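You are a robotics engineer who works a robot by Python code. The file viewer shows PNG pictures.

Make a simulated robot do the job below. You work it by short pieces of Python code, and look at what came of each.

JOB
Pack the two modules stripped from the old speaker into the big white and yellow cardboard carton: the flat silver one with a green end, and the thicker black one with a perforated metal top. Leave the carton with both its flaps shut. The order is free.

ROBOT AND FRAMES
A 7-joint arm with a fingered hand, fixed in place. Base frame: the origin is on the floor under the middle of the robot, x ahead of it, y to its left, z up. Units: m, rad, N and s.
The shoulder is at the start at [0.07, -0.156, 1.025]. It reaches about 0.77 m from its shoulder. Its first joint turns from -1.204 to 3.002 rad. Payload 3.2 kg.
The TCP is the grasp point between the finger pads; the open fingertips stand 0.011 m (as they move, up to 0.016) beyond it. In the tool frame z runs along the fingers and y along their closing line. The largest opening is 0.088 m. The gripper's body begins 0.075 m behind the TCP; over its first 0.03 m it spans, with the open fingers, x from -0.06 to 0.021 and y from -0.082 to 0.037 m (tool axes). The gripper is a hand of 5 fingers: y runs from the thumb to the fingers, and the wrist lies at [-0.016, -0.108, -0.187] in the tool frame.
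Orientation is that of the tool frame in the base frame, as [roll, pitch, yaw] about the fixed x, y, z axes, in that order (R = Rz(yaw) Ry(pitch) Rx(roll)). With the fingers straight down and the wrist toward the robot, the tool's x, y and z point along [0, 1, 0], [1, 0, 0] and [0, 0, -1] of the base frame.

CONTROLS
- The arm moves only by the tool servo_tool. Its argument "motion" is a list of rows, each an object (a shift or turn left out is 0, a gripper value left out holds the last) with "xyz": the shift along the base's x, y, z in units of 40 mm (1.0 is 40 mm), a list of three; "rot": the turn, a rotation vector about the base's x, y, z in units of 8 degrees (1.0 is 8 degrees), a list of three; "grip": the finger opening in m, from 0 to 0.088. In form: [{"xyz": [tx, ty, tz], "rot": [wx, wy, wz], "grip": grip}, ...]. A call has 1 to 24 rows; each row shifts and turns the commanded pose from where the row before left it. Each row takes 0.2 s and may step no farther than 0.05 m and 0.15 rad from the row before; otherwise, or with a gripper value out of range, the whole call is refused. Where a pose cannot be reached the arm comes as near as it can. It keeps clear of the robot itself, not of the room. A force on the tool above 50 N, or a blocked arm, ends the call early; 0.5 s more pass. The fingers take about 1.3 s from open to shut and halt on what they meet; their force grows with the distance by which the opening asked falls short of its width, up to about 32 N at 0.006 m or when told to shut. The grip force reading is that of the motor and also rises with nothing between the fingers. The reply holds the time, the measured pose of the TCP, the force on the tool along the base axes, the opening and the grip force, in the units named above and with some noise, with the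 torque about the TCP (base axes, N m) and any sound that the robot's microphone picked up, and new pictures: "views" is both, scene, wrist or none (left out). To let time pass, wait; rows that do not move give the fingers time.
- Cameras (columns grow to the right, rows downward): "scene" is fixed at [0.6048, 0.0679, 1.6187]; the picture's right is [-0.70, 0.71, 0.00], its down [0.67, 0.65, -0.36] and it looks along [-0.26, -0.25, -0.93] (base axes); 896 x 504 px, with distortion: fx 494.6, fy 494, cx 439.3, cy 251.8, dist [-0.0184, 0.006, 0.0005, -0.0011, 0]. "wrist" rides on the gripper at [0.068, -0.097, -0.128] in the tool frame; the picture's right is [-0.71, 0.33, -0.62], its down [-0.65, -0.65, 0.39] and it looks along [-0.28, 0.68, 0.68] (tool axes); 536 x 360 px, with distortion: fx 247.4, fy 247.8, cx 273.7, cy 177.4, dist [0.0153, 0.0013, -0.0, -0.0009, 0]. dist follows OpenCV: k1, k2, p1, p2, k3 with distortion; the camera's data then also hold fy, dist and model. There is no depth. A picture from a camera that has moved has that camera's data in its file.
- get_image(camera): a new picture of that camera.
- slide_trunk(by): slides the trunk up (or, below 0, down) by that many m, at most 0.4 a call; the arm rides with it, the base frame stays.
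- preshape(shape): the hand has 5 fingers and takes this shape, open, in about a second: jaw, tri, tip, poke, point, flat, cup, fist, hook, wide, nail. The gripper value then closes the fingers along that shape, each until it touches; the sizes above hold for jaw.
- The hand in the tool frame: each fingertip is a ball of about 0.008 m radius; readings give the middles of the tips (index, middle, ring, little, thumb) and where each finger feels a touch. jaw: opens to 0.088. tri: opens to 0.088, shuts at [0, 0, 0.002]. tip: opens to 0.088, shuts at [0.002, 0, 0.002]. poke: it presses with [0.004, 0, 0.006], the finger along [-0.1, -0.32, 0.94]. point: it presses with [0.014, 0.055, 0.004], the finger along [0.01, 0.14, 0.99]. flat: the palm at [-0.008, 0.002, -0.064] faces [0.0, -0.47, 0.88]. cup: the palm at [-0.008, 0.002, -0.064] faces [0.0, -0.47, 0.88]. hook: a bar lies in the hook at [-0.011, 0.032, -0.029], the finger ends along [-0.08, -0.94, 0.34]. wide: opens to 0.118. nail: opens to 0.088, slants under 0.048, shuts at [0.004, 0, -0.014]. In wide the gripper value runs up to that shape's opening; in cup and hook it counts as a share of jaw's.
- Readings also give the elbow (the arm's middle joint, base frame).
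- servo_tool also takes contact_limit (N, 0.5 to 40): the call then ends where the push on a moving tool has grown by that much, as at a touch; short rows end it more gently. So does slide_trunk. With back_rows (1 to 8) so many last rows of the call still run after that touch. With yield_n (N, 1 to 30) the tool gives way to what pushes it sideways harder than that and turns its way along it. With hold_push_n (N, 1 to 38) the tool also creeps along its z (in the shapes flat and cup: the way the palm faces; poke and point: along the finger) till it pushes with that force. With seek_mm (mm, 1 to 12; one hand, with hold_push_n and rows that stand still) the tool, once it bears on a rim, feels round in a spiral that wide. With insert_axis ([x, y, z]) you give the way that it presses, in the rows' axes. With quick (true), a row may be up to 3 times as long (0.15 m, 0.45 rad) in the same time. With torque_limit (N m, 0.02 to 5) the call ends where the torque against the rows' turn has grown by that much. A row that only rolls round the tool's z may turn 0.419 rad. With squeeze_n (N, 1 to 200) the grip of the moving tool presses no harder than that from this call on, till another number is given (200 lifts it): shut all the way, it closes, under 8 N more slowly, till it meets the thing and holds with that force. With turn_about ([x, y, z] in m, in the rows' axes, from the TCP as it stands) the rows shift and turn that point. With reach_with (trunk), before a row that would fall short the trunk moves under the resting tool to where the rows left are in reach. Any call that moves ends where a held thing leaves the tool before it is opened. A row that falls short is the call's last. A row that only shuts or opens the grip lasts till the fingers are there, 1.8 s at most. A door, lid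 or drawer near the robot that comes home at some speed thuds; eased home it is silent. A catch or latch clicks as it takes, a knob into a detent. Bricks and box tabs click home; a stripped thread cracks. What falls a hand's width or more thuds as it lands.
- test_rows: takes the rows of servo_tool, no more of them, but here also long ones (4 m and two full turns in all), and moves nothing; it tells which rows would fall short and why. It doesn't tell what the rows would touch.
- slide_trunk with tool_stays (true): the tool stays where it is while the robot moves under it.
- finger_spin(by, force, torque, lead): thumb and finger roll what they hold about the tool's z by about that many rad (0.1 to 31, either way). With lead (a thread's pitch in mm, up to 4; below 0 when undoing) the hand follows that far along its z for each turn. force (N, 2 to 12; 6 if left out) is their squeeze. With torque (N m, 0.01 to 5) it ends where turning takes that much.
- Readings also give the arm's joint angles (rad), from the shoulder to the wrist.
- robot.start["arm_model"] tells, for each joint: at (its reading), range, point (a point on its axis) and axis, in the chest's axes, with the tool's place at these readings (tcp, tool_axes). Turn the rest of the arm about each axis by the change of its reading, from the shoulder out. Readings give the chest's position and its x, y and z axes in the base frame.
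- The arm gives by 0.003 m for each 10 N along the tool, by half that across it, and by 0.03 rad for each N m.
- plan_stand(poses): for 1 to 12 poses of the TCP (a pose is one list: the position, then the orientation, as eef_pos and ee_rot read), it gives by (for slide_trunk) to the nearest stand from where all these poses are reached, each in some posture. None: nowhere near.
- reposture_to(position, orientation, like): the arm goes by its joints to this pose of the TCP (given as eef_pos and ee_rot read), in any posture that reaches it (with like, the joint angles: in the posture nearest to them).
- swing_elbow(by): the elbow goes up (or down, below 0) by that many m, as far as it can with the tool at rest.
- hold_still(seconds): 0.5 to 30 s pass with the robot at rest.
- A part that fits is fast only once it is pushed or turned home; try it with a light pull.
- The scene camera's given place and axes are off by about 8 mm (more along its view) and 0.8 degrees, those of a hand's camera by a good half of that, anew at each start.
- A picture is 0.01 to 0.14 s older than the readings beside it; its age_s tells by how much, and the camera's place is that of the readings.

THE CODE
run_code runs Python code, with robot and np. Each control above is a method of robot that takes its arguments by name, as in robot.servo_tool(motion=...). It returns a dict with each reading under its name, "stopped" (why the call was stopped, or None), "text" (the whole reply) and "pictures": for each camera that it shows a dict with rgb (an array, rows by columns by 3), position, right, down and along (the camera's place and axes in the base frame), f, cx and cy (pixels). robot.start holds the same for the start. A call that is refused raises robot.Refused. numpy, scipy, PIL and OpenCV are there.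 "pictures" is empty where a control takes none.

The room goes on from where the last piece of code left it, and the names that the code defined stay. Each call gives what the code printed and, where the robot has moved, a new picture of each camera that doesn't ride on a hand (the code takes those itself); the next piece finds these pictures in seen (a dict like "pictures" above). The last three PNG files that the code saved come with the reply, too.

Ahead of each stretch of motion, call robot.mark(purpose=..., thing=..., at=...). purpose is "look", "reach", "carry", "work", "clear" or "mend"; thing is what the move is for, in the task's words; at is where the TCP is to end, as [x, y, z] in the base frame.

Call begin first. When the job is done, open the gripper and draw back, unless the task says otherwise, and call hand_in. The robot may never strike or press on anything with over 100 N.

Request:
begin()

```text
The code runs in /workdir/runs/start0.
clock: 0.0
eef_pos: [0.5395, -0.0737, 1.0035]
ee_rot: [-3.14, -0.001, 1.571]
wrist_force: [-0.1, -0.4, -1.0]
ft_torque: [0.02, 0.01, 0.0]
gripper_width: 0.0878
gripper_force: 0.1
shape: jaw
fingertips: [[0.0094, 0.0496, -0.0007], [-0.0104, 0.0523, 0.0033], [-0.0282, 0.0503, -0.001], [-0.0461, 0.0465, -0.0203], [-0.0001, -0.052, 0.0014]]
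joint angles: [2.824, 0.367, 0.501, 1.728, -0.929, -0.799, 0.77]
elbow: [0.1667, -0.2321, 1.2437]
trunk travel left (down, up): [-0.65, 0.19]
chest position: [0.001, -0.0016, 1.024]
chest axes: [[1.0, -0.0002, -0.0006], [0.0002, 1.0, 0.0009], [0.0006, -0.0009, 1.0]]
at 0 s; pictures: scene
```

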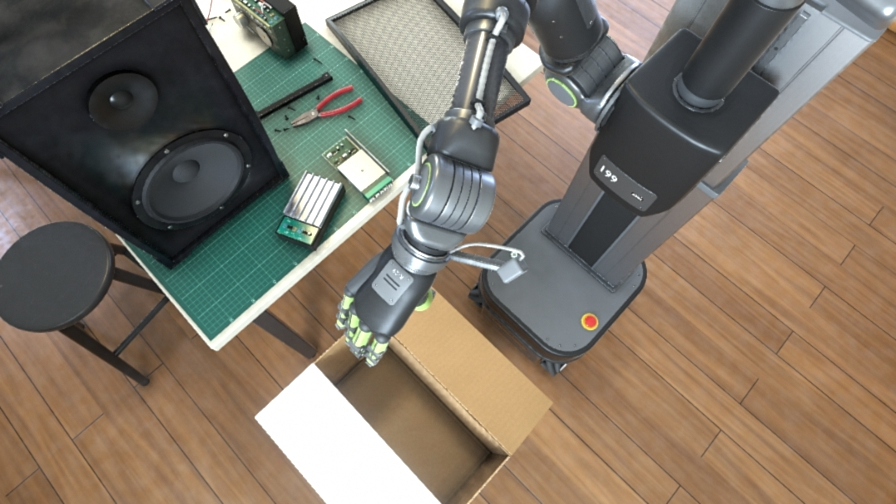

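```python
import numpy as np, cv2
from PIL import Image
print(robot.start.keys())
print(robot.start['arm_model'])
s = robot.get_image(camera='scene'); w = robot.get_image(camera='wrist')
print(s['text']); print(w['text'])
S0 = s['pictures']['scene']; W0 = w['pictures']['wrist']
print({k:v for k,v in S0.items() if k!='rgb'})
print({k:v for k,v in W0.items() if k!='rgb'})
def crop(p, box, k, name):
    im = Image.fromarray(p['rgb']).crop(box)
    im = im.resize((im.width*k, im.height*k), Image.BICUBIC); im.save(name)
crop(S0,(240,90,440,280),5,'a.png')
crop(S0,(230,270,580,504),3,'b.png')
crop(W0,(0,0,536,360),2,'c.png')
```

```text
dict_keys(['stopped', 'text', 'clock', 'eef_pos', 'ee_rot', 'wrist_force', 'ft_torque', 'gripper_width', 'gripper_force', 'shape', 'fingertips', 'joint angles', 'elbow', 'trunk travel left (down, up)', 'chest position', 'chest axes', 'pictures', 'arm_model'])
{'at': [2.82324, 0.36722, 0.50161, 1.72788, -0.92869, -0.79884, 0.76969], 'range': [[-1.15192, 2.96706], [-0.40143, 2.56563], [-2.56563, 2.56563], [0.03491, 2.51327], [-2.86234, 2.86234], [-2.00713, 2.00713], [-3.00197, 3.00197]], 'point': [[0.0694, -0.0891, 0.0004], [0.0694, -0.1548, 0.0004], [0.0911, -0.1815, 0.0666], [0.1668, -0.2312, 0.2177], [0.2591, -0.1908, 0.2179], [0.4299, -0.0881, 0.167], [0.463, -0.0881, 0.123]], 'axis': [[0.0, -1.0, 0.0009], [0.9499, -0.0003, -0.3125], [0.2916, -0.3583, 0.8869], [-0.3584, 0.8187, 0.4486], [0.8303, 0.4992, -0.2477], [0.5564, -0.7175, 0.419], [0.6017, 0.0001, -0.7987]], 'slides': [False, False, False, False, False, False, False], 'tcp': [0.5377, -0.0719, -0.0198], 'tool_axes': [[-0.0008, 1.0, -0.0004], [1.0, 0.0008, -0.0001], [-0.0001, -0.0004, -1.0]]}
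taken
taken
{'position': array([0.6048, 0.0679, 1.6187]), 'right': array([-0.6995,  0.7146,  0.    ]), 'down': array([ 0.6655,  0.6514, -0.3643]), 'along': array([-0.2604, -0.2548, -0.9313]), 'f': 494.6, 'cx': 439.3, 'cy': 251.8, 'fy': 494.0, 'dist': array([-0.0184,  0.006 ,  0.0005, -0.0011,  0.    ]), 'model': 'radial', 'age_s': 0.123}
{'position': array([ 0.4421, -0.0059,  1.1316]), 'right': array([ 0.3329, -0.7089,  0.6219]), 'down': array([-0.6545, -0.6485, -0.3887]), 'along': array([ 0.6787, -0.2776, -0.6799]), 'f': 247.4, 'cx': 273.7, 'cy': 177.4, 'fy': 247.8, 'dist': array([ 0.0153,  0.0013, -0.    , -0.0009,  0.    ]), 'model': 'radial', 'age_s': 0.042}
at 0 s; pictures: a.png, b.png, c.png
```

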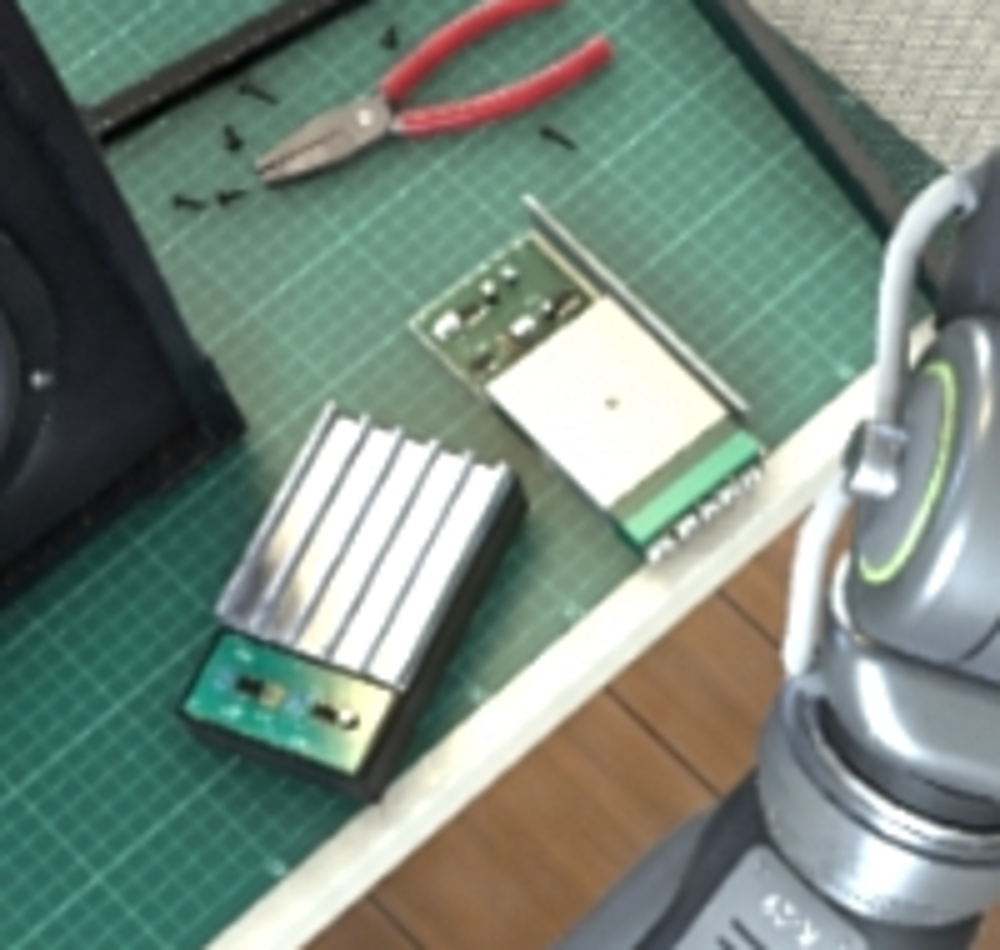

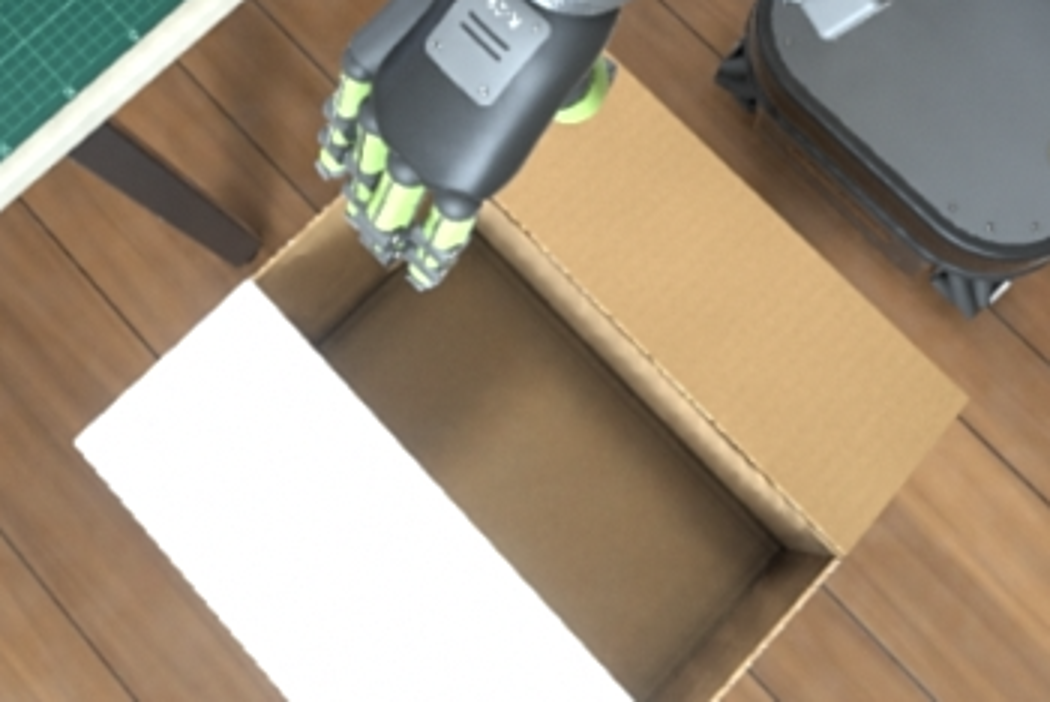

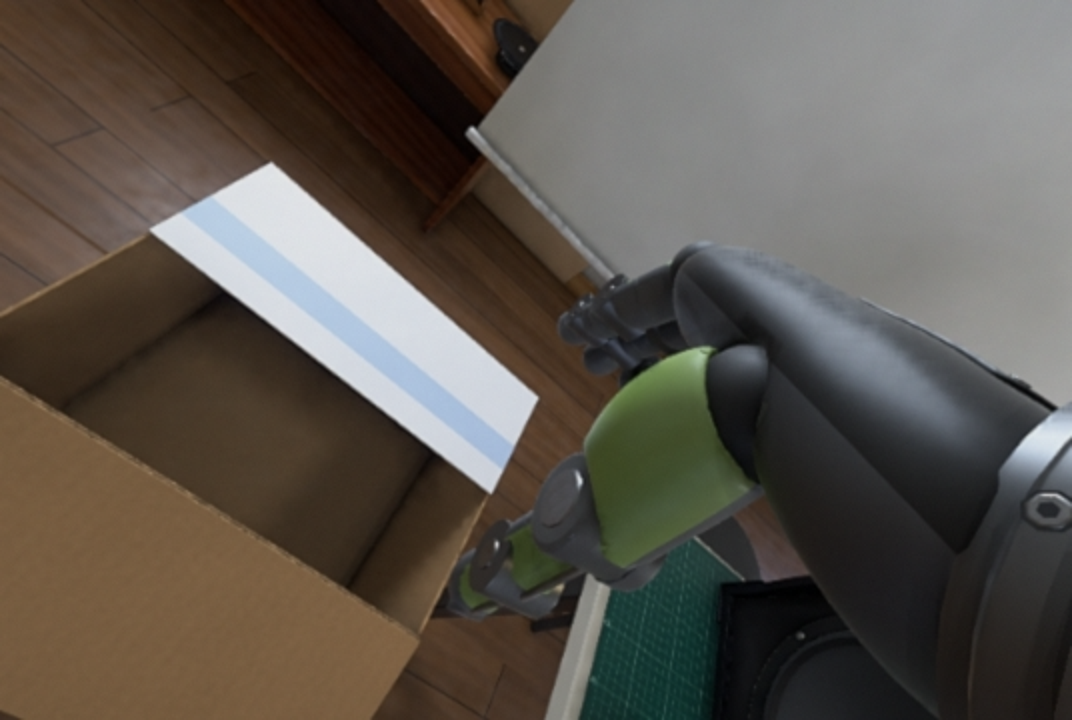

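```python
crop(S0,(190,0,350,100),6,'a.png')
def ray(p, uv):
    K = np.array([[p['f'],0,p['cx']],[0,p['fy'],p['cy']],[0,0,1]])
    n = cv2.undistortPoints(np.array([[uv]],float),K,np.array(p['dist']))[0,0]
    d = n[0]*np.array(p['right'])+n[1]*np.array(p['down'])+np.array(p['along'])
    return np.array(p['position']), d/np.linalg.norm(d)
def onz(p,uv,z):
    o,d = ray(p,uv); return o+d*(z-o[2])/d[2]
def tri(*obs):
    A=np.zeros((3,3)); b=np.zeros(3); rs=[]
    for p,uv in obs:
        o,d=ray(p,uv); M=np.eye(3)-np.outer(d,d); A+=M; b+=M@o; rs.append((o,M))
    X=np.linalg.solve(A,b)
    return X, [round(float(np.linalg.norm(M@(X-o))),4) for o,M in rs]
def proj(p,X):
    X=np.atleast_2d(X)-np.array(p['position'])
    c=np.stack([X@np.array(p['right']),X@np.array(p['down']),X@np.array(p['along'])],1)
    K = np.array([[p['f'],0,p['cx']],[0,p['fy'],p['cy']],[0,0,1]])
    uv,_=cv2.projectPoints(c,np.zeros(3),np.zeros(3),K,np.array(p['dist']))
    return uv[:,0]
np.set_printoptions(precision=4,suppress=True)
sb=lambda x,y:(230+x/3,270+y/3)
wc=lambda x,y:(x/2,y/2)
print('white right near', tri((S0,sb(252,280)),(W0,wc(490,493))))
print('white right far', tri((S0,sb(75,441)),(W0,wc(538,398))))
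print('table corner', tri((S0,(217,350)),(W0,wc(600,545))))
for z in (0.3,0.4,0.5,0.6,0.7):
    print(z,'near left corner',onz(S0,sb(838,556),z),'flap tip', onz(S0,sb(968,400),z), onz(S0,sb(612,55),z))
    print('  wrist near right', onz(W0,wc(418,637),z), 'far left',onz(W0,wc(150,231),z),onz(W0,wc(272,163),z))
print('bottom right far', tri((S0,sb(320,346)),(W0,wc(430,458))))
crop(W0,(0,60,300,360),3,'c.png')
crop(S0,(0,0,896,504),2,'b.png')
```

```text
white right near (array([ 0.6652, -0.1897,  0.7125]), [0.0005, 0.0005])
white right far (array([ 0.7977, -0.1922,  0.7122]), [0.0009, 0.0009])
table corner (array([ 0.783 , -0.4108,  0.5896]), [0.024, 0.024])
0.3 near left corner [0.5013 0.2093 0.3   ] flap tip [0.331  0.2068 0.3   ] [ 0.3245 -0.227   0.3   ]
  wrist near right [ 0.6161 -0.3668  0.3   ] far left [0.8871 0.3371 0.3   ] [1.1524 0.339  0.3   ]
0.4 near left corner [0.5092 0.1986 0.4   ] flap tip [0.3518 0.1963 0.4   ] [ 0.3457 -0.2046  0.4   ]
  wrist near right [ 0.5952 -0.3234  0.4   ] far left [0.8336 0.2959 0.4   ] [1.067  0.2976 0.4   ]
0.5 near left corner [0.517  0.1879 0.5   ] flap tip [0.3725 0.1857 0.5   ] [ 0.367  -0.1823  0.5   ]
  wrist near right [ 0.5743 -0.28    0.5   ] far left [0.7801 0.2546 0.5   ] [0.9815 0.2561 0.5   ]
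0.6 near left corner [0.5249 0.1772 0.6   ] flap tip [0.3933 0.1752 0.6   ] [ 0.3883 -0.1599  0.6   ]
  wrist near right [ 0.5534 -0.2366  0.6   ] far left [0.7266 0.2134 0.6   ] [0.8961 0.2146 0.6   ]
0.7 near left corner [0.5327 0.1664 0.7   ] flap tip [0.414  0.1647 0.7   ] [ 0.4095 -0.1375  0.7   ]
  wrist near right [ 0.5324 -0.1932  0.7   ] far left [0.6731 0.1721 0.7   ] [0.8107 0.1731 0.7   ]
bottom right far (array([ 0.6634, -0.1287,  0.6985]), [0.006, 0.006])
at 0 s; pictures: a.png, c.png, b.png
```

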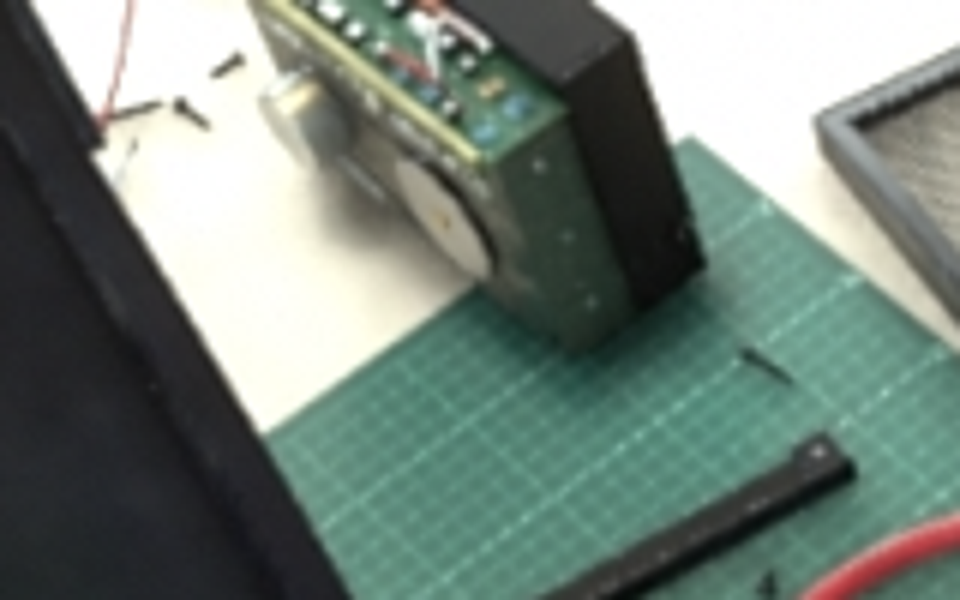

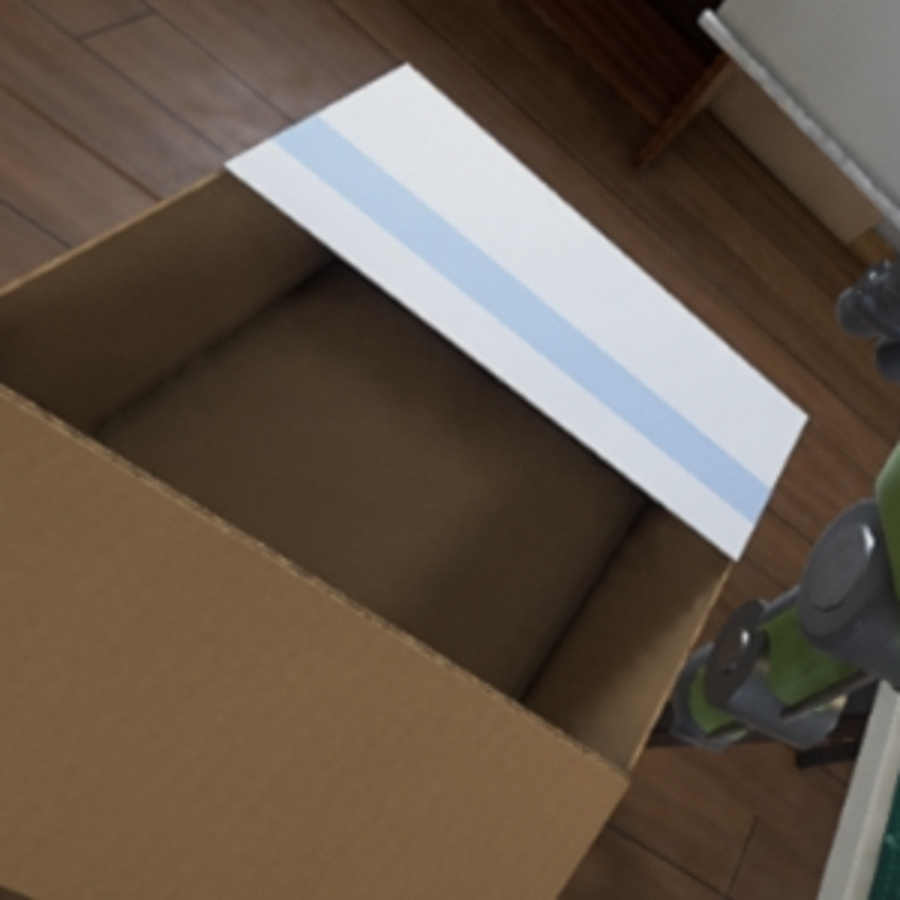

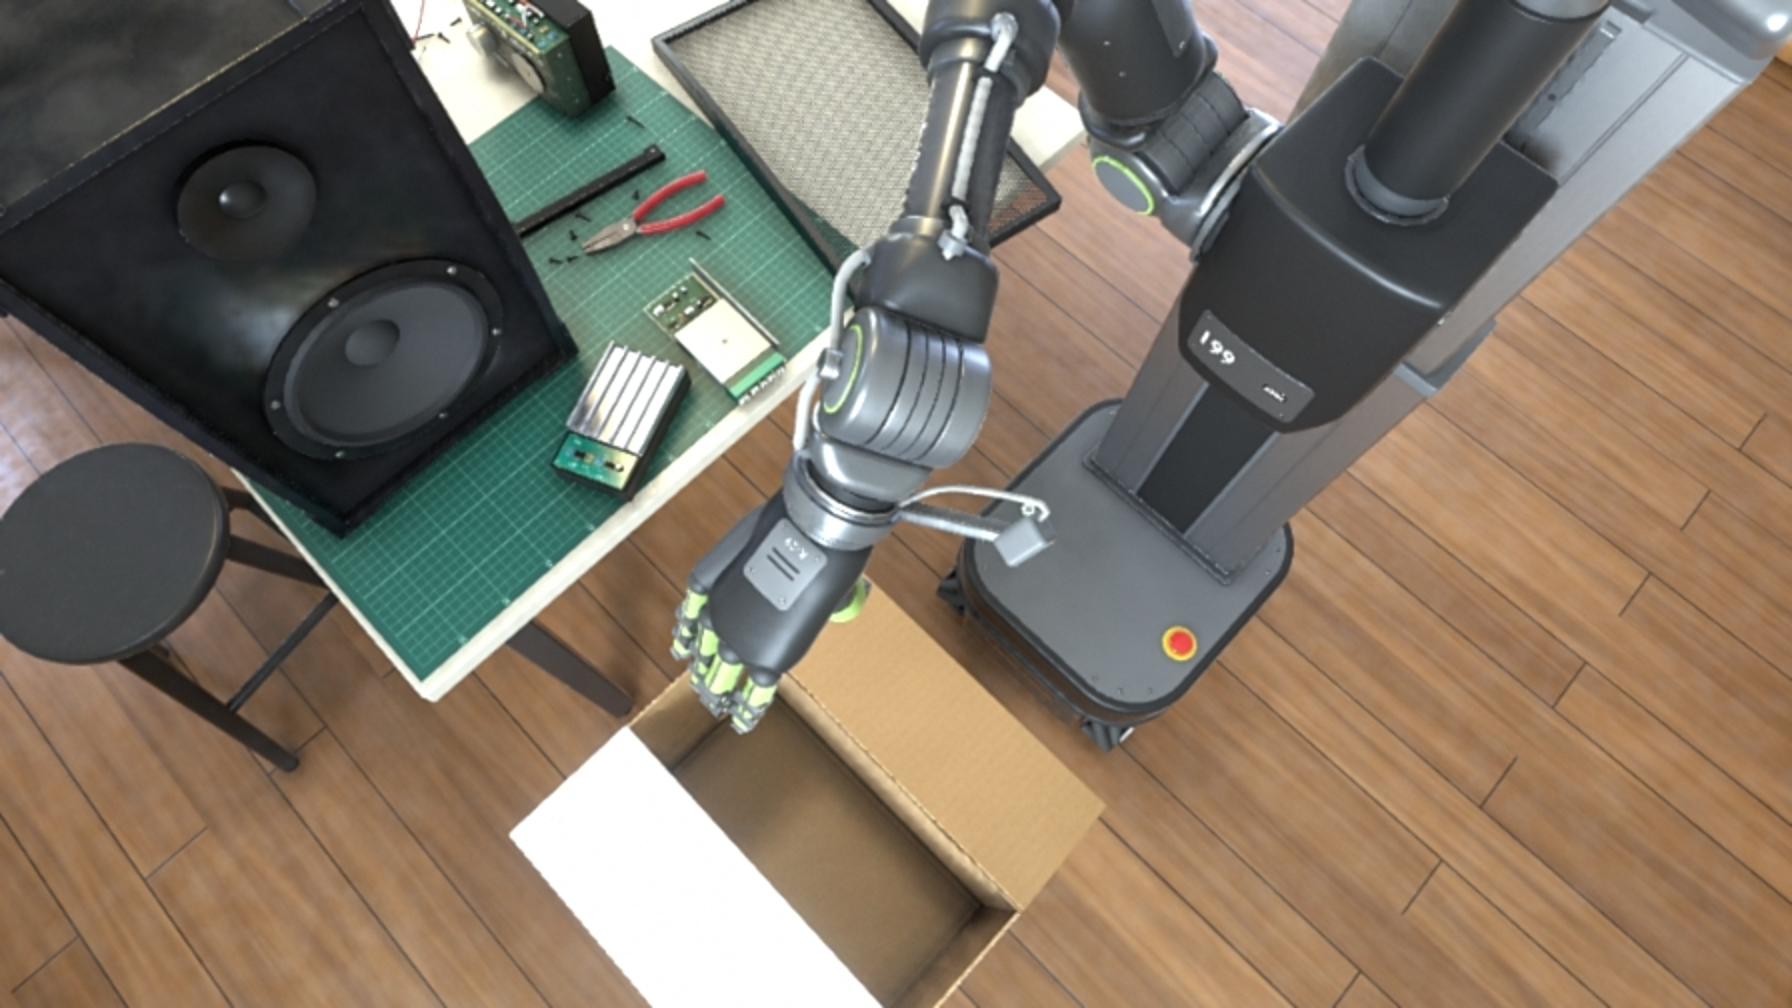

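```python
crop(W0,(260,240,440,360),6,'a.png')
crop(S0,(100,200,280,360),6,'b.png')
s2=lambda x,y:(x/2,y/2)
print('speaker corner', tri((S0,s2(338,538)),(W0,wc(720,583))))
for z in (0.5,0.53,0.55,0.57,0.6):
    print(z, onz(S0,sb(780,548),z), onz(S0,sb(320,346),z), onz(W0,(95/3,60+432/3),z), onz(W0,(335/3,60+260/3),z), onz(W0,(525/3,60+698/3),z), onz(W0,(648/3,60+502/3),z))
print('flap tip')
for z in (0.64,0.66,0.68,0.7,0.72,0.74):
    print(z, onz(S0,sb(968,400),z), onz(S0,sb(612,55),z), onz(W0,(555/3,360),z), onz(W0,(0,60+885/3),z))
```

```text
speaker corner (array([ 0.7428, -0.5105,  0.7396]), [0.0029, 0.0029])
0.5 [0.5415 0.1553 0.5   ] [ 0.6753 -0.1786  0.5   ] [0.5809 0.1547 0.5   ] [0.7732 0.1541 0.5   ] [ 0.5817 -0.1753  0.5   ] [ 0.7706 -0.176   0.5   ]
0.53 [0.5432 0.153  0.53  ] [ 0.6735 -0.172   0.53  ] [0.5743 0.147  0.53  ] [0.7575 0.1465 0.53  ] [ 0.5751 -0.1672  0.53  ] [ 0.755  -0.1679  0.53  ]
0.55 [0.5443 0.1514 0.55  ] [ 0.6722 -0.1676  0.55  ] [0.5699 0.142  0.55  ] [0.747  0.1415 0.55  ] [ 0.5706 -0.1619  0.55  ] [ 0.7446 -0.1625  0.55  ]
0.57 [0.5454 0.1498 0.57  ] [ 0.6709 -0.1632  0.57  ] [0.5655 0.1369 0.57  ] [0.7365 0.1364 0.57  ] [ 0.5662 -0.1565  0.57  ] [ 0.7342 -0.1571  0.57  ]
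0.6 [0.5471 0.1475 0.6   ] [ 0.669  -0.1565  0.6   ] [0.5589 0.1292 0.6   ] [0.7208 0.1288 0.6   ] [ 0.5596 -0.1485  0.6   ] [ 0.7186 -0.149   0.6   ]
flap tip
0.64 [0.4016 0.171  0.64  ] [ 0.3968 -0.151   0.64  ] [ 0.477  -0.2133  0.64  ] [0.4015 0.0037 0.64  ]
0.66 [0.4057 0.1689 0.66  ] [ 0.401  -0.1465  0.66  ] [ 0.4756 -0.2049  0.66  ] [0.4032 0.0033 0.66  ]
0.68 [0.4099 0.1668 0.68  ] [ 0.4053 -0.142   0.68  ] [ 0.4741 -0.1964  0.68  ] [0.4048 0.0029 0.68  ]
0.7 [0.414  0.1647 0.7   ] [ 0.4095 -0.1375  0.7   ] [ 0.4727 -0.188   0.7   ] [0.4065 0.0025 0.7   ]
0.72 [0.4182 0.1626 0.72  ] [ 0.4138 -0.1331  0.72  ] [ 0.4713 -0.1796  0.72  ] [0.4081 0.0021 0.72  ]
0.74 [0.4224 0.1605 0.74  ] [ 0.418  -0.1286  0.74  ] [ 0.4699 -0.1711  0.74  ] [0.4098 0.0017 0.74  ]
at 0 s; pictures: a.png, b.png
```

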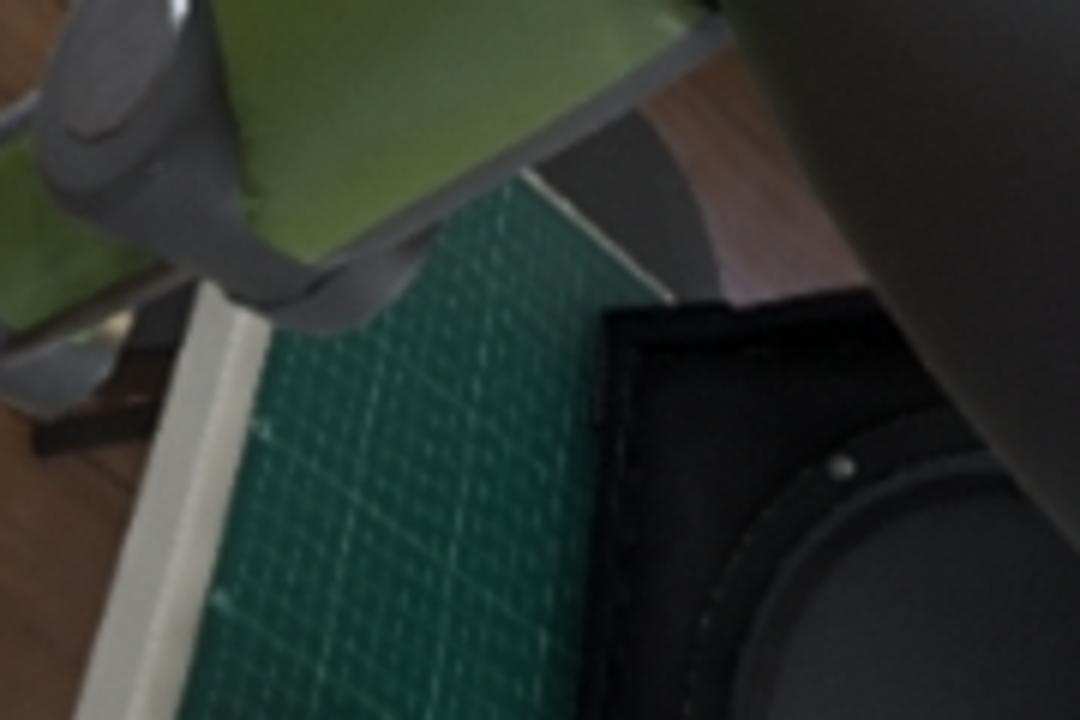

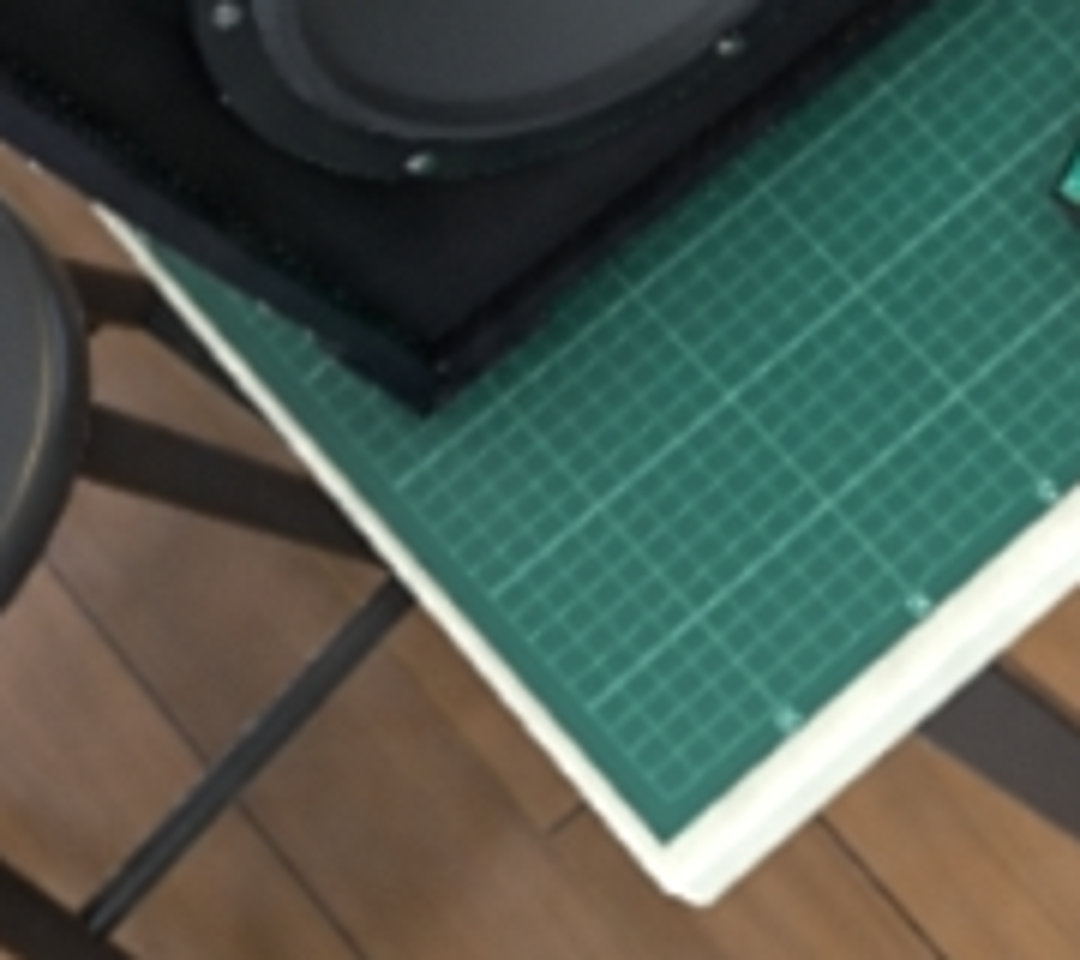

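```python
wa=lambda x,y:(260+x/6-0.42,240+y/6-0.42)
sbb=lambda x,y:(100+x/6-0.42,200+y/6-0.42)
print(tri((S0,sbb(920,603)),(W0,wa(262,428))))
print(tri((S0,sbb(1047,488)),(W0,wa(220,598))))
print(tri((S0,sbb(790,718)),(W0,wa(262,428))))
print(tri((S0,sbb(920,603)),(W0,wa(220,598))))
print('screw',tri((S0,sbb(418,162)),(W0,wa(842,466))))
print('spk',tri((S0,sbb(428,415)),(W0,wa(603,312))))
for z in (0.72,0.74,0.75,0.76):
    a,b,c=[onz(S0,sbb(*q),z) for q in ((790,718),(920,603),(1047,488))]
    print(z,a,b,c,np.linalg.norm(a-c))
sa=lambda x,y:(240+x/5-0.4,90+y/5-0.4)
for z in (0.745,0.76,0.775,0.79):
    print('z',z)
    print(' black top',[onz(S0,sa(*q),z)[:2] for q in ((330,405),(510,465),(360,778),(182,712))])
    print(' black bottom',[onz(S0,sa(*q),z)[:2] for q in ((527,510),(378,800),(195,740))])
    print(' flat',[onz(S0,sa(*q),z)[:2] for q in ((410,322),(535,232),(765,455),(650,562),(528,198),(748,410))])
# rectified top view
def rect(p,z,x0,x1,y0,y1,res,name,grid=0.02):
    xs=np.arange(x1,x0,-res); ys=np.arange(y1,y0,-res)
    X,Y=np.meshgrid(xs,ys,indexing='ij')
    P=np.stack([X.ravel(),Y.ravel(),np.full(X.size,z)],1)
    uv=proj(p,P).reshape(X.shape+(2,)).astype(np.float32)
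    im=cv2.remap(np.ascontiguousarray(p['rgb']),uv[...,0],uv[...,1],cv2.INTER_CUBIC)
    for x in np.arange(np.ceil(x0/grid)*grid,x1,grid):
        r=int(round((x1-x)/res)); cv2.line(im,(0,r),(12,r),(255,255,0),1); cv2.putText(im,'%.2f'%x,(14,r+4),0,0.4,(255,255,0),1)
    for y in np.arange(np.ceil(y0/grid)*grid,y1,grid):
        c=int(round((y1-y)/res)); cv2.line(im,(c,0),(c,12),(255,255,0),1); cv2.putText(im,'%.2f'%y,(c-18,24),0,0.35,(255,255,0),1)
    Image.fromarray(im).save(name)
rect(S0,0.745,0.30,0.65,-0.62,-0.28,0.0004,'c.png')
```

```text
(array([ 0.662 , -0.3994,  0.664 ]), [0.0157, 0.0157])
(array([ 0.6053, -0.401 ,  0.6625]), [0.0163, 0.0163])
(array([ 0.709 , -0.4457,  0.594 ]), [0.0364, 0.0364])
(array([ 0.6452, -0.4427,  0.5986]), [0.0394, 0.0394])
screw (array([ 0.6823, -0.5105,  0.8393]), [0.0026, 0.0026])
spk (array([ 0.7394, -0.5054,  0.744 ]), [0.003, 0.003])
0.72 [ 0.7197 -0.3597  0.72  ] [ 0.6686 -0.3603  0.72  ] [ 0.6168 -0.3616  0.72  ] 0.10288781511724303
0.74 [ 0.7171 -0.3502  0.74  ] [ 0.6672 -0.3508  0.74  ] [ 0.6165 -0.352   0.74  ] 0.10059811187662347
0.75 [ 0.7158 -0.3455  0.75  ] [ 0.6665 -0.346   0.75  ] [ 0.6164 -0.3472  0.75  ] 0.0994532602563136
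0.76 [ 0.7145 -0.3407  0.76  ] [ 0.6658 -0.3412  0.76  ] [ 0.6162 -0.3425  0.76  ] 0.09830840863600371
z 0.745
 black top [array([ 0.4236, -0.489 ]), array([ 0.3909, -0.4158]), array([ 0.5212, -0.3547]), array([ 0.5514, -0.425 ])]
 black bottom [array([ 0.3997, -0.3957]), array([ 0.5223, -0.3429]), array([ 0.5553, -0.4122])]
 flat [array([ 0.3752, -0.4957]), array([ 0.3099, -0.4918]), array([ 0.3162, -0.3459]), array([ 0.3812, -0.3435]), array([ 0.3007, -0.5066]), array([ 0.3066, -0.3659])]
z 0.76
 black top [array([ 0.4267, -0.4795]), array([ 0.3946, -0.4075]), array([ 0.5226, -0.3474]), array([ 0.5524, -0.4165])]
 black bottom [array([ 0.4033, -0.3877]), array([ 0.5237, -0.3358]), array([ 0.5562, -0.4039])]
 flat [array([ 0.3791, -0.4861]), array([ 0.315 , -0.4822]), array([ 0.3211, -0.3388]), array([ 0.385 , -0.3364]), array([ 0.3059, -0.4968]), array([ 0.3117, -0.3585])]
z 0.775
 black top [array([ 0.4298, -0.4699]), array([ 0.3983, -0.3992]), array([ 0.5241, -0.3402]), array([ 0.5533, -0.4081])]
 black bottom [array([ 0.4068, -0.3797]), array([ 0.5251, -0.3288]), array([ 0.557 , -0.3957])]
 flat [array([ 0.3831, -0.4764]), array([ 0.3201, -0.4726]), array([ 0.3261, -0.3317]), array([ 0.3889, -0.3294]), array([ 0.3111, -0.4869]), array([ 0.3168, -0.351 ])]
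z 0.79
 black top [array([ 0.4329, -0.4603]), array([ 0.4019, -0.3909]), array([ 0.5255, -0.3329]), array([ 0.5542, -0.3996])]
 black bottom [array([ 0.4103, -0.3718]), array([ 0.5265, -0.3217]), array([ 0.5579, -0.3875])]
 flat [array([ 0.387 , -0.4667]), array([ 0.3251, -0.463 ]), array([ 0.331 , -0.3246]), array([ 0.3927, -0.3223]), array([ 0.3163, -0.477 ]), array([ 0.322 , -0.3436])]
at 0 s; pictures: c.png
```

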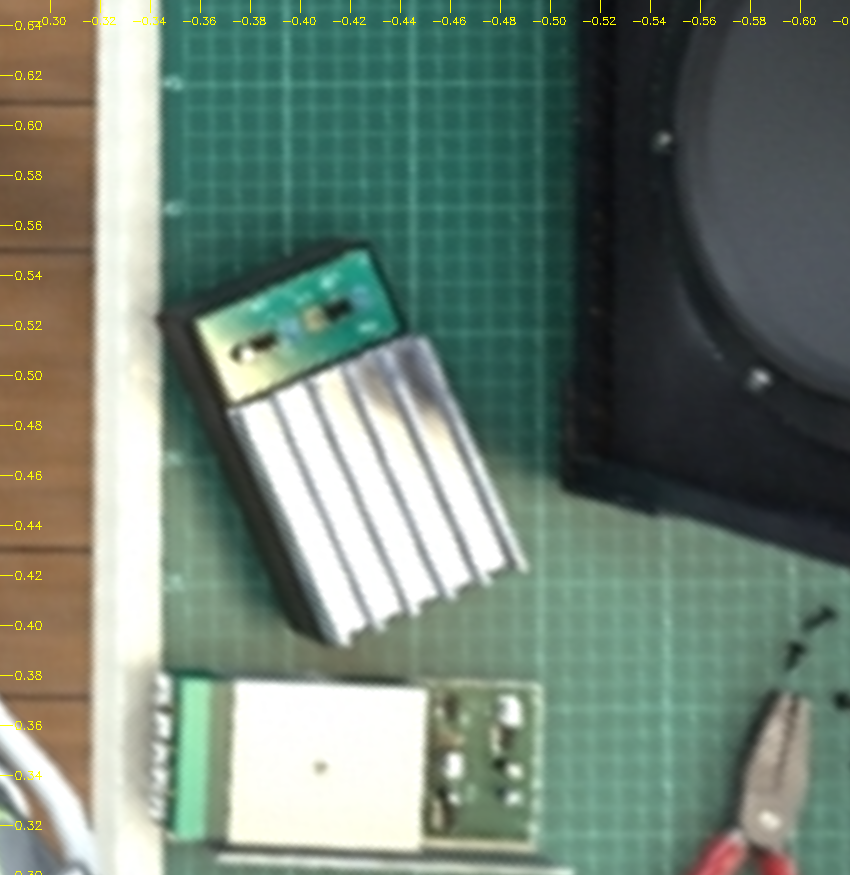

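```python
from scipy.spatial.transform import Rotation as Rot
from scipy.optimize import least_squares
AM=robot.start['arm_model']
q0=np.array(AM['at']); AP=np.array(AM['point']); AA=np.array(AM['axis']); AA/=np.linalg.norm(AA,axis=1)[:,None]
QR=np.array(AM['range']); TA=np.array(AM['tool_axes']).T
def fk(q,chest=(0.001,-0.0016,1.024)):
    R=np.eye(3); t=np.array(chest,float); pts=[]; axs=[]
    for i in range(7):
        pts.append(R@AP[i]+t); axs.append(R@AA[i])
        Ri=Rot.from_rotvec(AA[i]*(q[i]-q0[i])).as_matrix()
        t=t+R@(AP[i]-Ri@AP[i]); R=R@Ri
    return R@np.array(AM['tcp'])+t, R@TA, np.array(pts), np.array(axs)
R0=np.array([[0,1,0],[1,0,0],[0,0,-1]],float)
def Rt(yaw=0,tilt=0,side=0):
    # tilt>0: finger side goes down (wrist comes over the TCP); side>0: hand leans so TCP goes to +y of wrist
    return (Rot.from_euler('z',yaw,degrees=True)*Rot.from_euler('x',side,degrees=True)*Rot.from_euler('y',tilt,degrees=True)).as_matrix()@R0
def ik(p,R,cz,qi,elb=1e-3):
    def f(q):
        t,Rr,pts,ax=fk(q,(0.001,-0.0016,cz))
        return np.r_[t-p,0.2*Rot.from_matrix(Rr@R.T).as_rotvec(),elb*(cz+0.4-pts[3][2])]
    r=least_squares(f,np.clip(qi,QR[:,0]+1e-3,QR[:,1]-1e-3),bounds=(QR[:,0],QR[:,1]))
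    return r.x,np.linalg.norm(r.fun[:6])
def rimclear(q,chest,xr=0.535,zr=0.712):
    t,R,pts,ax=fk(q,chest); w=pts[5]; a=-ax[4]
    s=np.linspace(0,0.3,151)[:,None]; P=w+s*a
    d=np.hypot(P[:,0]-xr,P[:,2]-zr)
    return d.min(), s[d.argmin(),0], d[0], np.degrees(np.arcsin(a[2])), w
for (p,R) in [((0.63,-0.095,0.51),Rt(0,20)),((0.62,-0.095,0.51),Rt(0,22)),((0.64,-0.095,0.51),Rt(0,20)),((0.625,0.02,0.52),Rt(0,20,0)),((0.625,0.02,0.52),Rt(0,20,10))]:
    for cz in (0.82,0.86,0.90,0.94):
        q,e=ik(np.array(p),R,cz,np.array([1.6,0,0,0.7,0,-1,0]))
        print(p,cz,round(e,4),q.round(2),[np.round(v,3) for v in rimclear(q,(0.001,-0.0016,cz))])
for (p,R) in [((0.4775,-0.404,0.76),Rt(-66.7)),((0.346,-0.44,0.757),Rt(-2))]:
    for cz in (0.86,1.024):
        q,e=ik(np.array(p),R,cz,q0); print(p,cz,round(e,4),q.round(2),fk(q,(0,0,cz))[2][3])
```

```text
(0.63, -0.095, 0.51) 0.82 0.0 [ 1.8  -0.08  0.02  0.76 -0.04 -0.75  0.11] [np.float64(0.038), np.float64(0.044), np.float64(0.058), np.float64(30.099), array([ 0.593, -0.111,  0.722])]
(0.63, -0.095, 0.51) 0.86 0.0 [ 1.65 -0.09  0.01  0.62 -0.04 -0.74  0.11] [np.float64(0.038), np.float64(0.044), np.float64(0.058), np.float64(30.814), array([ 0.593, -0.111,  0.722])]
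(0.63, -0.095, 0.51) 0.9 0.0 [ 1.39 -0.09 -0.01  0.27 -0.03 -0.83  0.11] [np.float64(0.034), np.float64(0.048), np.float64(0.058), np.float64(25.733), array([ 0.593, -0.111,  0.722])]
(0.63, -0.095, 0.51) 0.94 0.0103 [ 1.28 -0.07  0.1   0.21 -0.18 -0.75  0.13] [np.float64(0.031), np.float64(0.032), np.float64(0.045), np.float64(28.287), array([ 0.578, -0.112,  0.724])]
(0.62, -0.095, 0.51) 0.82 0.0 [ 1.82 -0.08  0.02  0.79 -0.03 -0.77  0.11] [np.float64(0.038), np.float64(0.042), np.float64(0.056), np.float64(30.935), array([ 0.59 , -0.111,  0.724])]
(0.62, -0.095, 0.51) 0.86 0.0 [ 1.68 -0.09  0.01  0.67 -0.03 -0.75  0.11] [np.float64(0.039), np.float64(0.04), np.float64(0.056), np.float64(31.956), array([ 0.59 , -0.111,  0.724])]
(0.62, -0.095, 0.51) 0.9 0.0 [ 1.47 -0.09 -0.01  0.42 -0.03 -0.79  0.11] [np.float64(0.037), np.float64(0.042), np.float64(0.056), np.float64(29.524), array([ 0.59 , -0.111,  0.724])]
(0.62, -0.095, 0.51) 0.94 0.0081 [ 1.28 -0.07  0.13  0.21 -0.2  -0.79  0.13] [np.float64(0.032), np.float64(0.032), np.float64(0.046), np.float64(28.149), array([ 0.579, -0.112,  0.725])]
(0.64, -0.095, 0.51) 0.82 0.0 [ 1.72 -0.08  0.01  0.6  -0.03 -0.82  0.1 ] [np.float64(0.039), np.float64(0.056), np.float64(0.068), np.float64(25.99), array([ 0.603, -0.111,  0.722])]
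(0.64, -0.095, 0.51) 0.86 0.0 [ 1.53 -0.08 -0.    0.38 -0.03 -0.85  0.1 ] [np.float64(0.037), np.float64(0.058), np.float64(0.068), np.float64(24.417), array([ 0.603, -0.111,  0.722])]
(0.64, -0.095, 0.51) 0.9 0.0067 [ 1.36 -0.07  0.12  0.21 -0.18 -0.84  0.12] [np.float64(0.034), np.float64(0.048), np.float64(0.059), np.float64(23.956), array([ 0.593, -0.112,  0.723])]
(0.64, -0.095, 0.51) 0.94 0.0172 [ 1.28 -0.08  0.03  0.21 -0.1  -0.73  0.12] [np.float64(0.032), np.float64(0.032), np.float64(0.046), np.float64(28.212), array([ 0.579, -0.113,  0.725])]
(0.625, 0.02, 0.52) 0.82 0.0 [ 1.68 -0.3   0.03  0.48 -0.11 -0.91  0.36] [np.float64(0.039), np.float64(0.042), np.float64(0.056), np.float64(21.738), array([0.588, 0.004, 0.732])]
(0.625, 0.02, 0.52) 0.86 0.0018 [ 1.44 -0.27  0.23  0.21 -0.39 -0.96  0.38] [np.float64(0.036), np.float64(0.042), np.float64(0.054), np.float64(18.506), array([0.585, 0.003, 0.732])]
(0.625, 0.02, 0.52) 0.9 0.0095 [ 1.36 -0.26  0.26  0.21 -0.46 -0.87  0.4 ] [np.float64(0.035), np.float64(0.03), np.float64(0.045), np.float64(22.635), array([ 0.575, -0.   ,  0.733])]
(0.625, 0.02, 0.52) 0.94 0.0195 [ 1.29 -0.26  0.16  0.21 -0.4  -0.76  0.42] [np.float64(0.033), np.float64(0.014), np.float64(0.035), np.float64(26.951), array([ 0.562, -0.004,  0.735])]
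(0.625, 0.02, 0.52) 0.82 0.0 [ 1.76 -0.23  0.04  0.66  0.13 -0.77  0.18] [np.float64(0.037), np.float64(0.04), np.float64(0.054), np.float64(26.972), array([ 0.588, -0.033,  0.726])]
(0.625, 0.02, 0.52) 0.86 0.0 [ 1.59 -0.23  0.01  0.49  0.13 -0.78  0.18] [np.float64(0.037), np.float64(0.04), np.float64(0.054), np.float64(26.758), array([ 0.588, -0.033,  0.726])]
(0.625, 0.02, 0.52) 0.9 0.0042 [ 1.35 -0.19  0.32  0.21 -0.27 -0.82  0.24] [np.float64(0.032), np.float64(0.038), np.float64(0.049), np.float64(23.248), array([ 0.582, -0.034,  0.727])]
(0.625, 0.02, 0.52) 0.94 0.0146 [ 1.28 -0.19  0.26  0.21 -0.23 -0.71  0.23] [np.float64(0.03), np.float64(0.022), np.float64(0.036), np.float64(27.549), array([ 0.568, -0.036,  0.728])]
(0.4775, -0.404, 0.76) 0.86 0.0 [ 2.82  0.14 -0.39  1.78 -0.75 -0.64  1.27] [ 0.1714 -0.2     1.0842]
(0.4775, -0.404, 0.76) 1.024 0.0 [ 2.42  0.29 -0.31  1.79 -1.4  -0.43  2.02] [ 0.2455 -0.2328  1.1839]
(0.346, -0.44, 0.757) 0.86 0.0 [ 2.96  0.14 -1.08  1.99  0.94 -0.82 -1.65] [ 0.125  -0.2135  1.097 ]
(0.346, -0.44, 0.757) 1.024 0.0 [ 2.76  0.58 -0.94  1.99  1.41 -0.55 -2.3 ] [ 0.1567 -0.3095  1.2005]
at 0 s; pictures: none, as the robot has not moved
```

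```python
from scipy.spatial.transform import Slerp
LAST=robot.start
PICS={'S0':S0,'W0':W0}; POSE={'W0':robot.start}
def cur(r=None):
    r=r or LAST
    return np.array(r['eef_pos']), Rot.from_euler('xyz',r['ee_rot']).as_matrix()
def mkrows(wps,step=0.035,rstep=0.11,grip=None,start=None,nmin=2,ease=True):
    # wps: list of (p,R); a rounded polyline, eased at both ends
    p,R=start or cur()
    P=[p]+[np.array(w[0],float) for w in wps]; Rs=Rot.from_matrix(np.array([R]+[w[1] for w in wps]))
    c=[0]
    for i in range(1,len(P)):
        c.append(c[-1]+max(np.linalg.norm(P[i]-P[i-1])/step,(Rs[i]*Rs[i-1].inv()).magnitude()/rstep,1e-6))
    c=np.array(c); P=np.array(P)
    n=max(nmin,int(np.ceil(c[-1]+(1.5 if ease else 0))))
    v=np.ones(n)
    if ease and n>=5: v[0]=v[-1]=0.4; v[1]=v[-2]=0.85
    elif ease and n>=3: v[0]=v[-1]=0.55
    s=np.r_[0,np.cumsum(v)]/v.sum()*c[-1]; s[-1]=c[-1]
    pp=np.stack([np.interp(s,c,P[:,k]) for k in range(3)],1); rr=Slerp(c,Rs)(np.clip(s,0,c[-1]))
    rows=[]
    for i in range(1,n+1):
        row={'xyz':((pp[i]-pp[i-1])/0.04).tolist(),'rot':((rr[i]*rr[i-1].inv()).as_rotvec()/np.radians(8)).tolist()}
        if grip is not None: row['grip']=float(grip)
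        rows.append(row)
    return rows
def show(r):
    global LAST
    LAST=r
    for k in ('stopped','clock','eef_pos','ee_rot','wrist_force','ft_torque','gripper_width','gripper_force','joint angles','elbow','chest position'):
        print(k,r.get(k),end=' | ')
    print()
    for l in r['text'].split('\n'):
        if any(t in l.lower() for t in ('touch','sound','short','heard','thud','click')): print('  >>',l)
    return r
def snap(name):
    w=robot.get_image(camera='wrist')['pictures']['wrist']; s=robot.get_image(camera='scene')['pictures']['scene']
    PICS['W'+name]=w; PICS['S'+name]=s; POSE['W'+name]=LAST
    return w,s
RB=Rt(-66.7)
rows=mkrows([((0.472,-0.39,1.015),RB)])
print(len(rows), robot.test_rows(motion=rows)['text'])
robot.mark(purpose='reach',thing='black module with the perforated metal top',at=[0.4775,-0.404,0.76])
show(robot.servo_tool(motion=rows))
w,s=snap('1'); crop(w,(0,0,536,360),2,'a.png')
```

```text
13 every row is in reach
fingertips at the last pose, as now bent (base frame): [[0.499, -0.431, 1.017], [0.482, -0.441, 1.013], [0.465, -0.447, 1.017], [0.447, -0.451, 1.036], [0.45, -0.341, 1.014]]
stopped None | clock 4.0 | eef_pos [0.4706, -0.3889, 1.0155] | ee_rot [3.14, -0.002, 0.41] | wrist_force [0.0, -0.1, 0.2] | ft_torque [-0.02, 0.04, -0.02] | gripper_width 0.0878 | gripper_force 0.0 | joint angles [2.866, 1.121, 0.564, 1.691, -1.756, -1.679, 1.415] | elbow [0.1246, -0.3707, 1.1352] | chest position [0.0014, -0.0015, 1.0246] |
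at 4 s; pictures: scene, a.png
```

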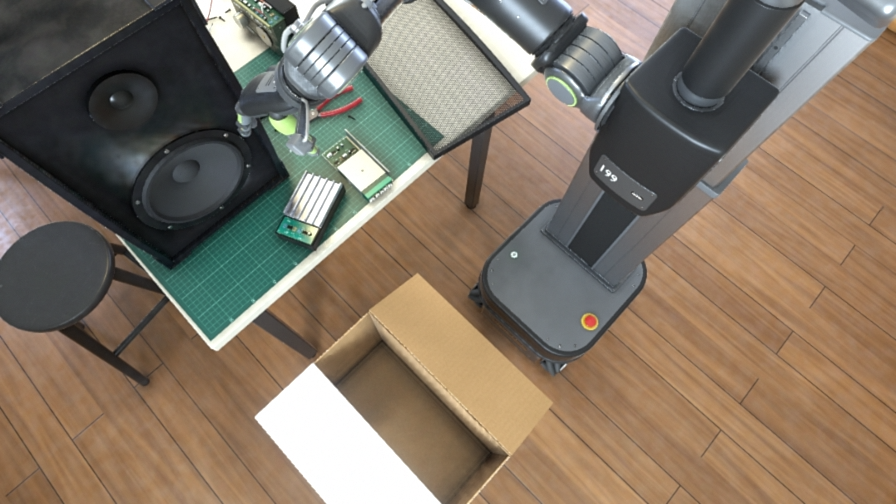

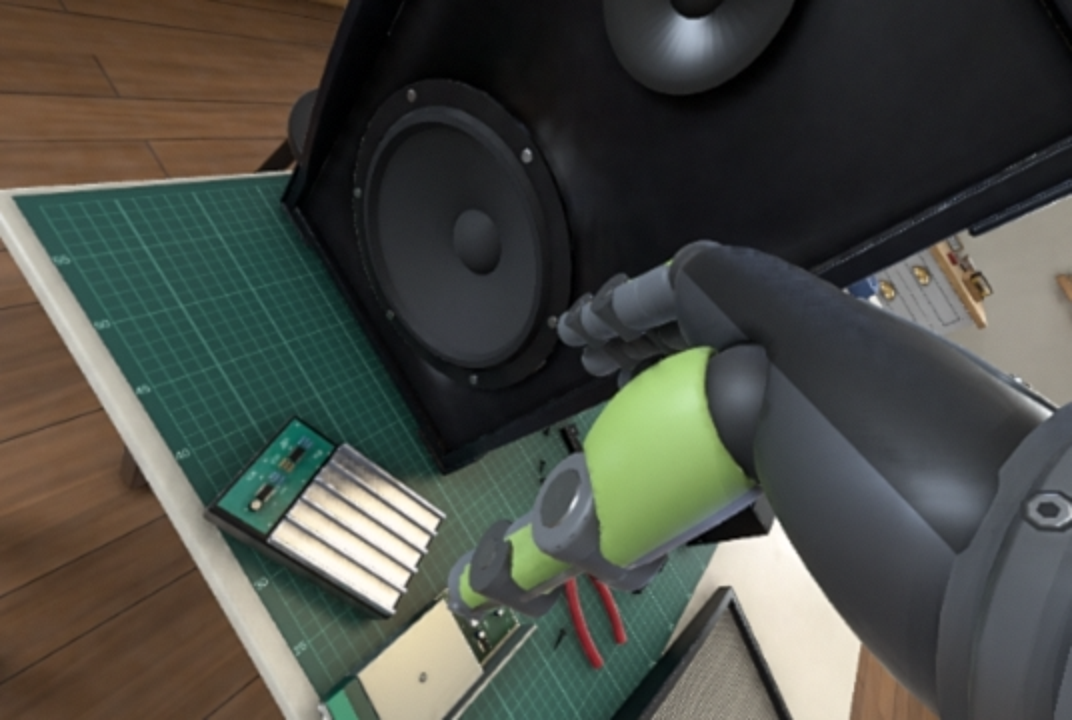

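```python
def zoom(p,box,k,name,marks=None,gain=1.0):
    im=Image.fromarray(np.clip(((p['rgb']/255.)**(1/gain))*255,0,255).astype(np.uint8)).crop(box)
    im=np.array(im.resize((im.width*k,im.height*k),Image.BICUBIC))
    for x in range((box[0]//10+1)*10,box[2],10):
        c=int((x-box[0]+0.5)*k); cv2.line(im,(c,0),(c,8),(255,255,0),1); cv2.putText(im,str(x),(c-12,20),0,0.35,(255,255,0),1)
    for y in range((box[1]//10+1)*10,box[3],10):
        c=int((y-box[1]+0.5)*k); cv2.line(im,(0,c),(8,c),(255,255,0),1); cv2.putText(im,str(y),(10,c+4),0,0.35,(255,255,0),1)
    if marks is not None:
        for u,v in marks:
            cv2.circle(im,(int((u-box[0]+0.5)*k),int((v-box[1]+0.5)*k)),3,(255,0,255),1)
    Image.fromarray(im).save(name)
def Z(box,k): return lambda x,y:(box[0]+x/k-0.5,box[1]+y/k-0.5)
W1=PICS['W1'];S1=PICS['S1']
zoom(W1,(90,190,280,360),6,'a.png',gain=1.4)
zoom(S1,(265,115,405,260),7,'b.png',gain=1.2)
zoom(S1,(245,265,565,504),4,'c.png',gain=1.2)
```

```text
at 4 s; pictures: a.png, b.png, c.png
```

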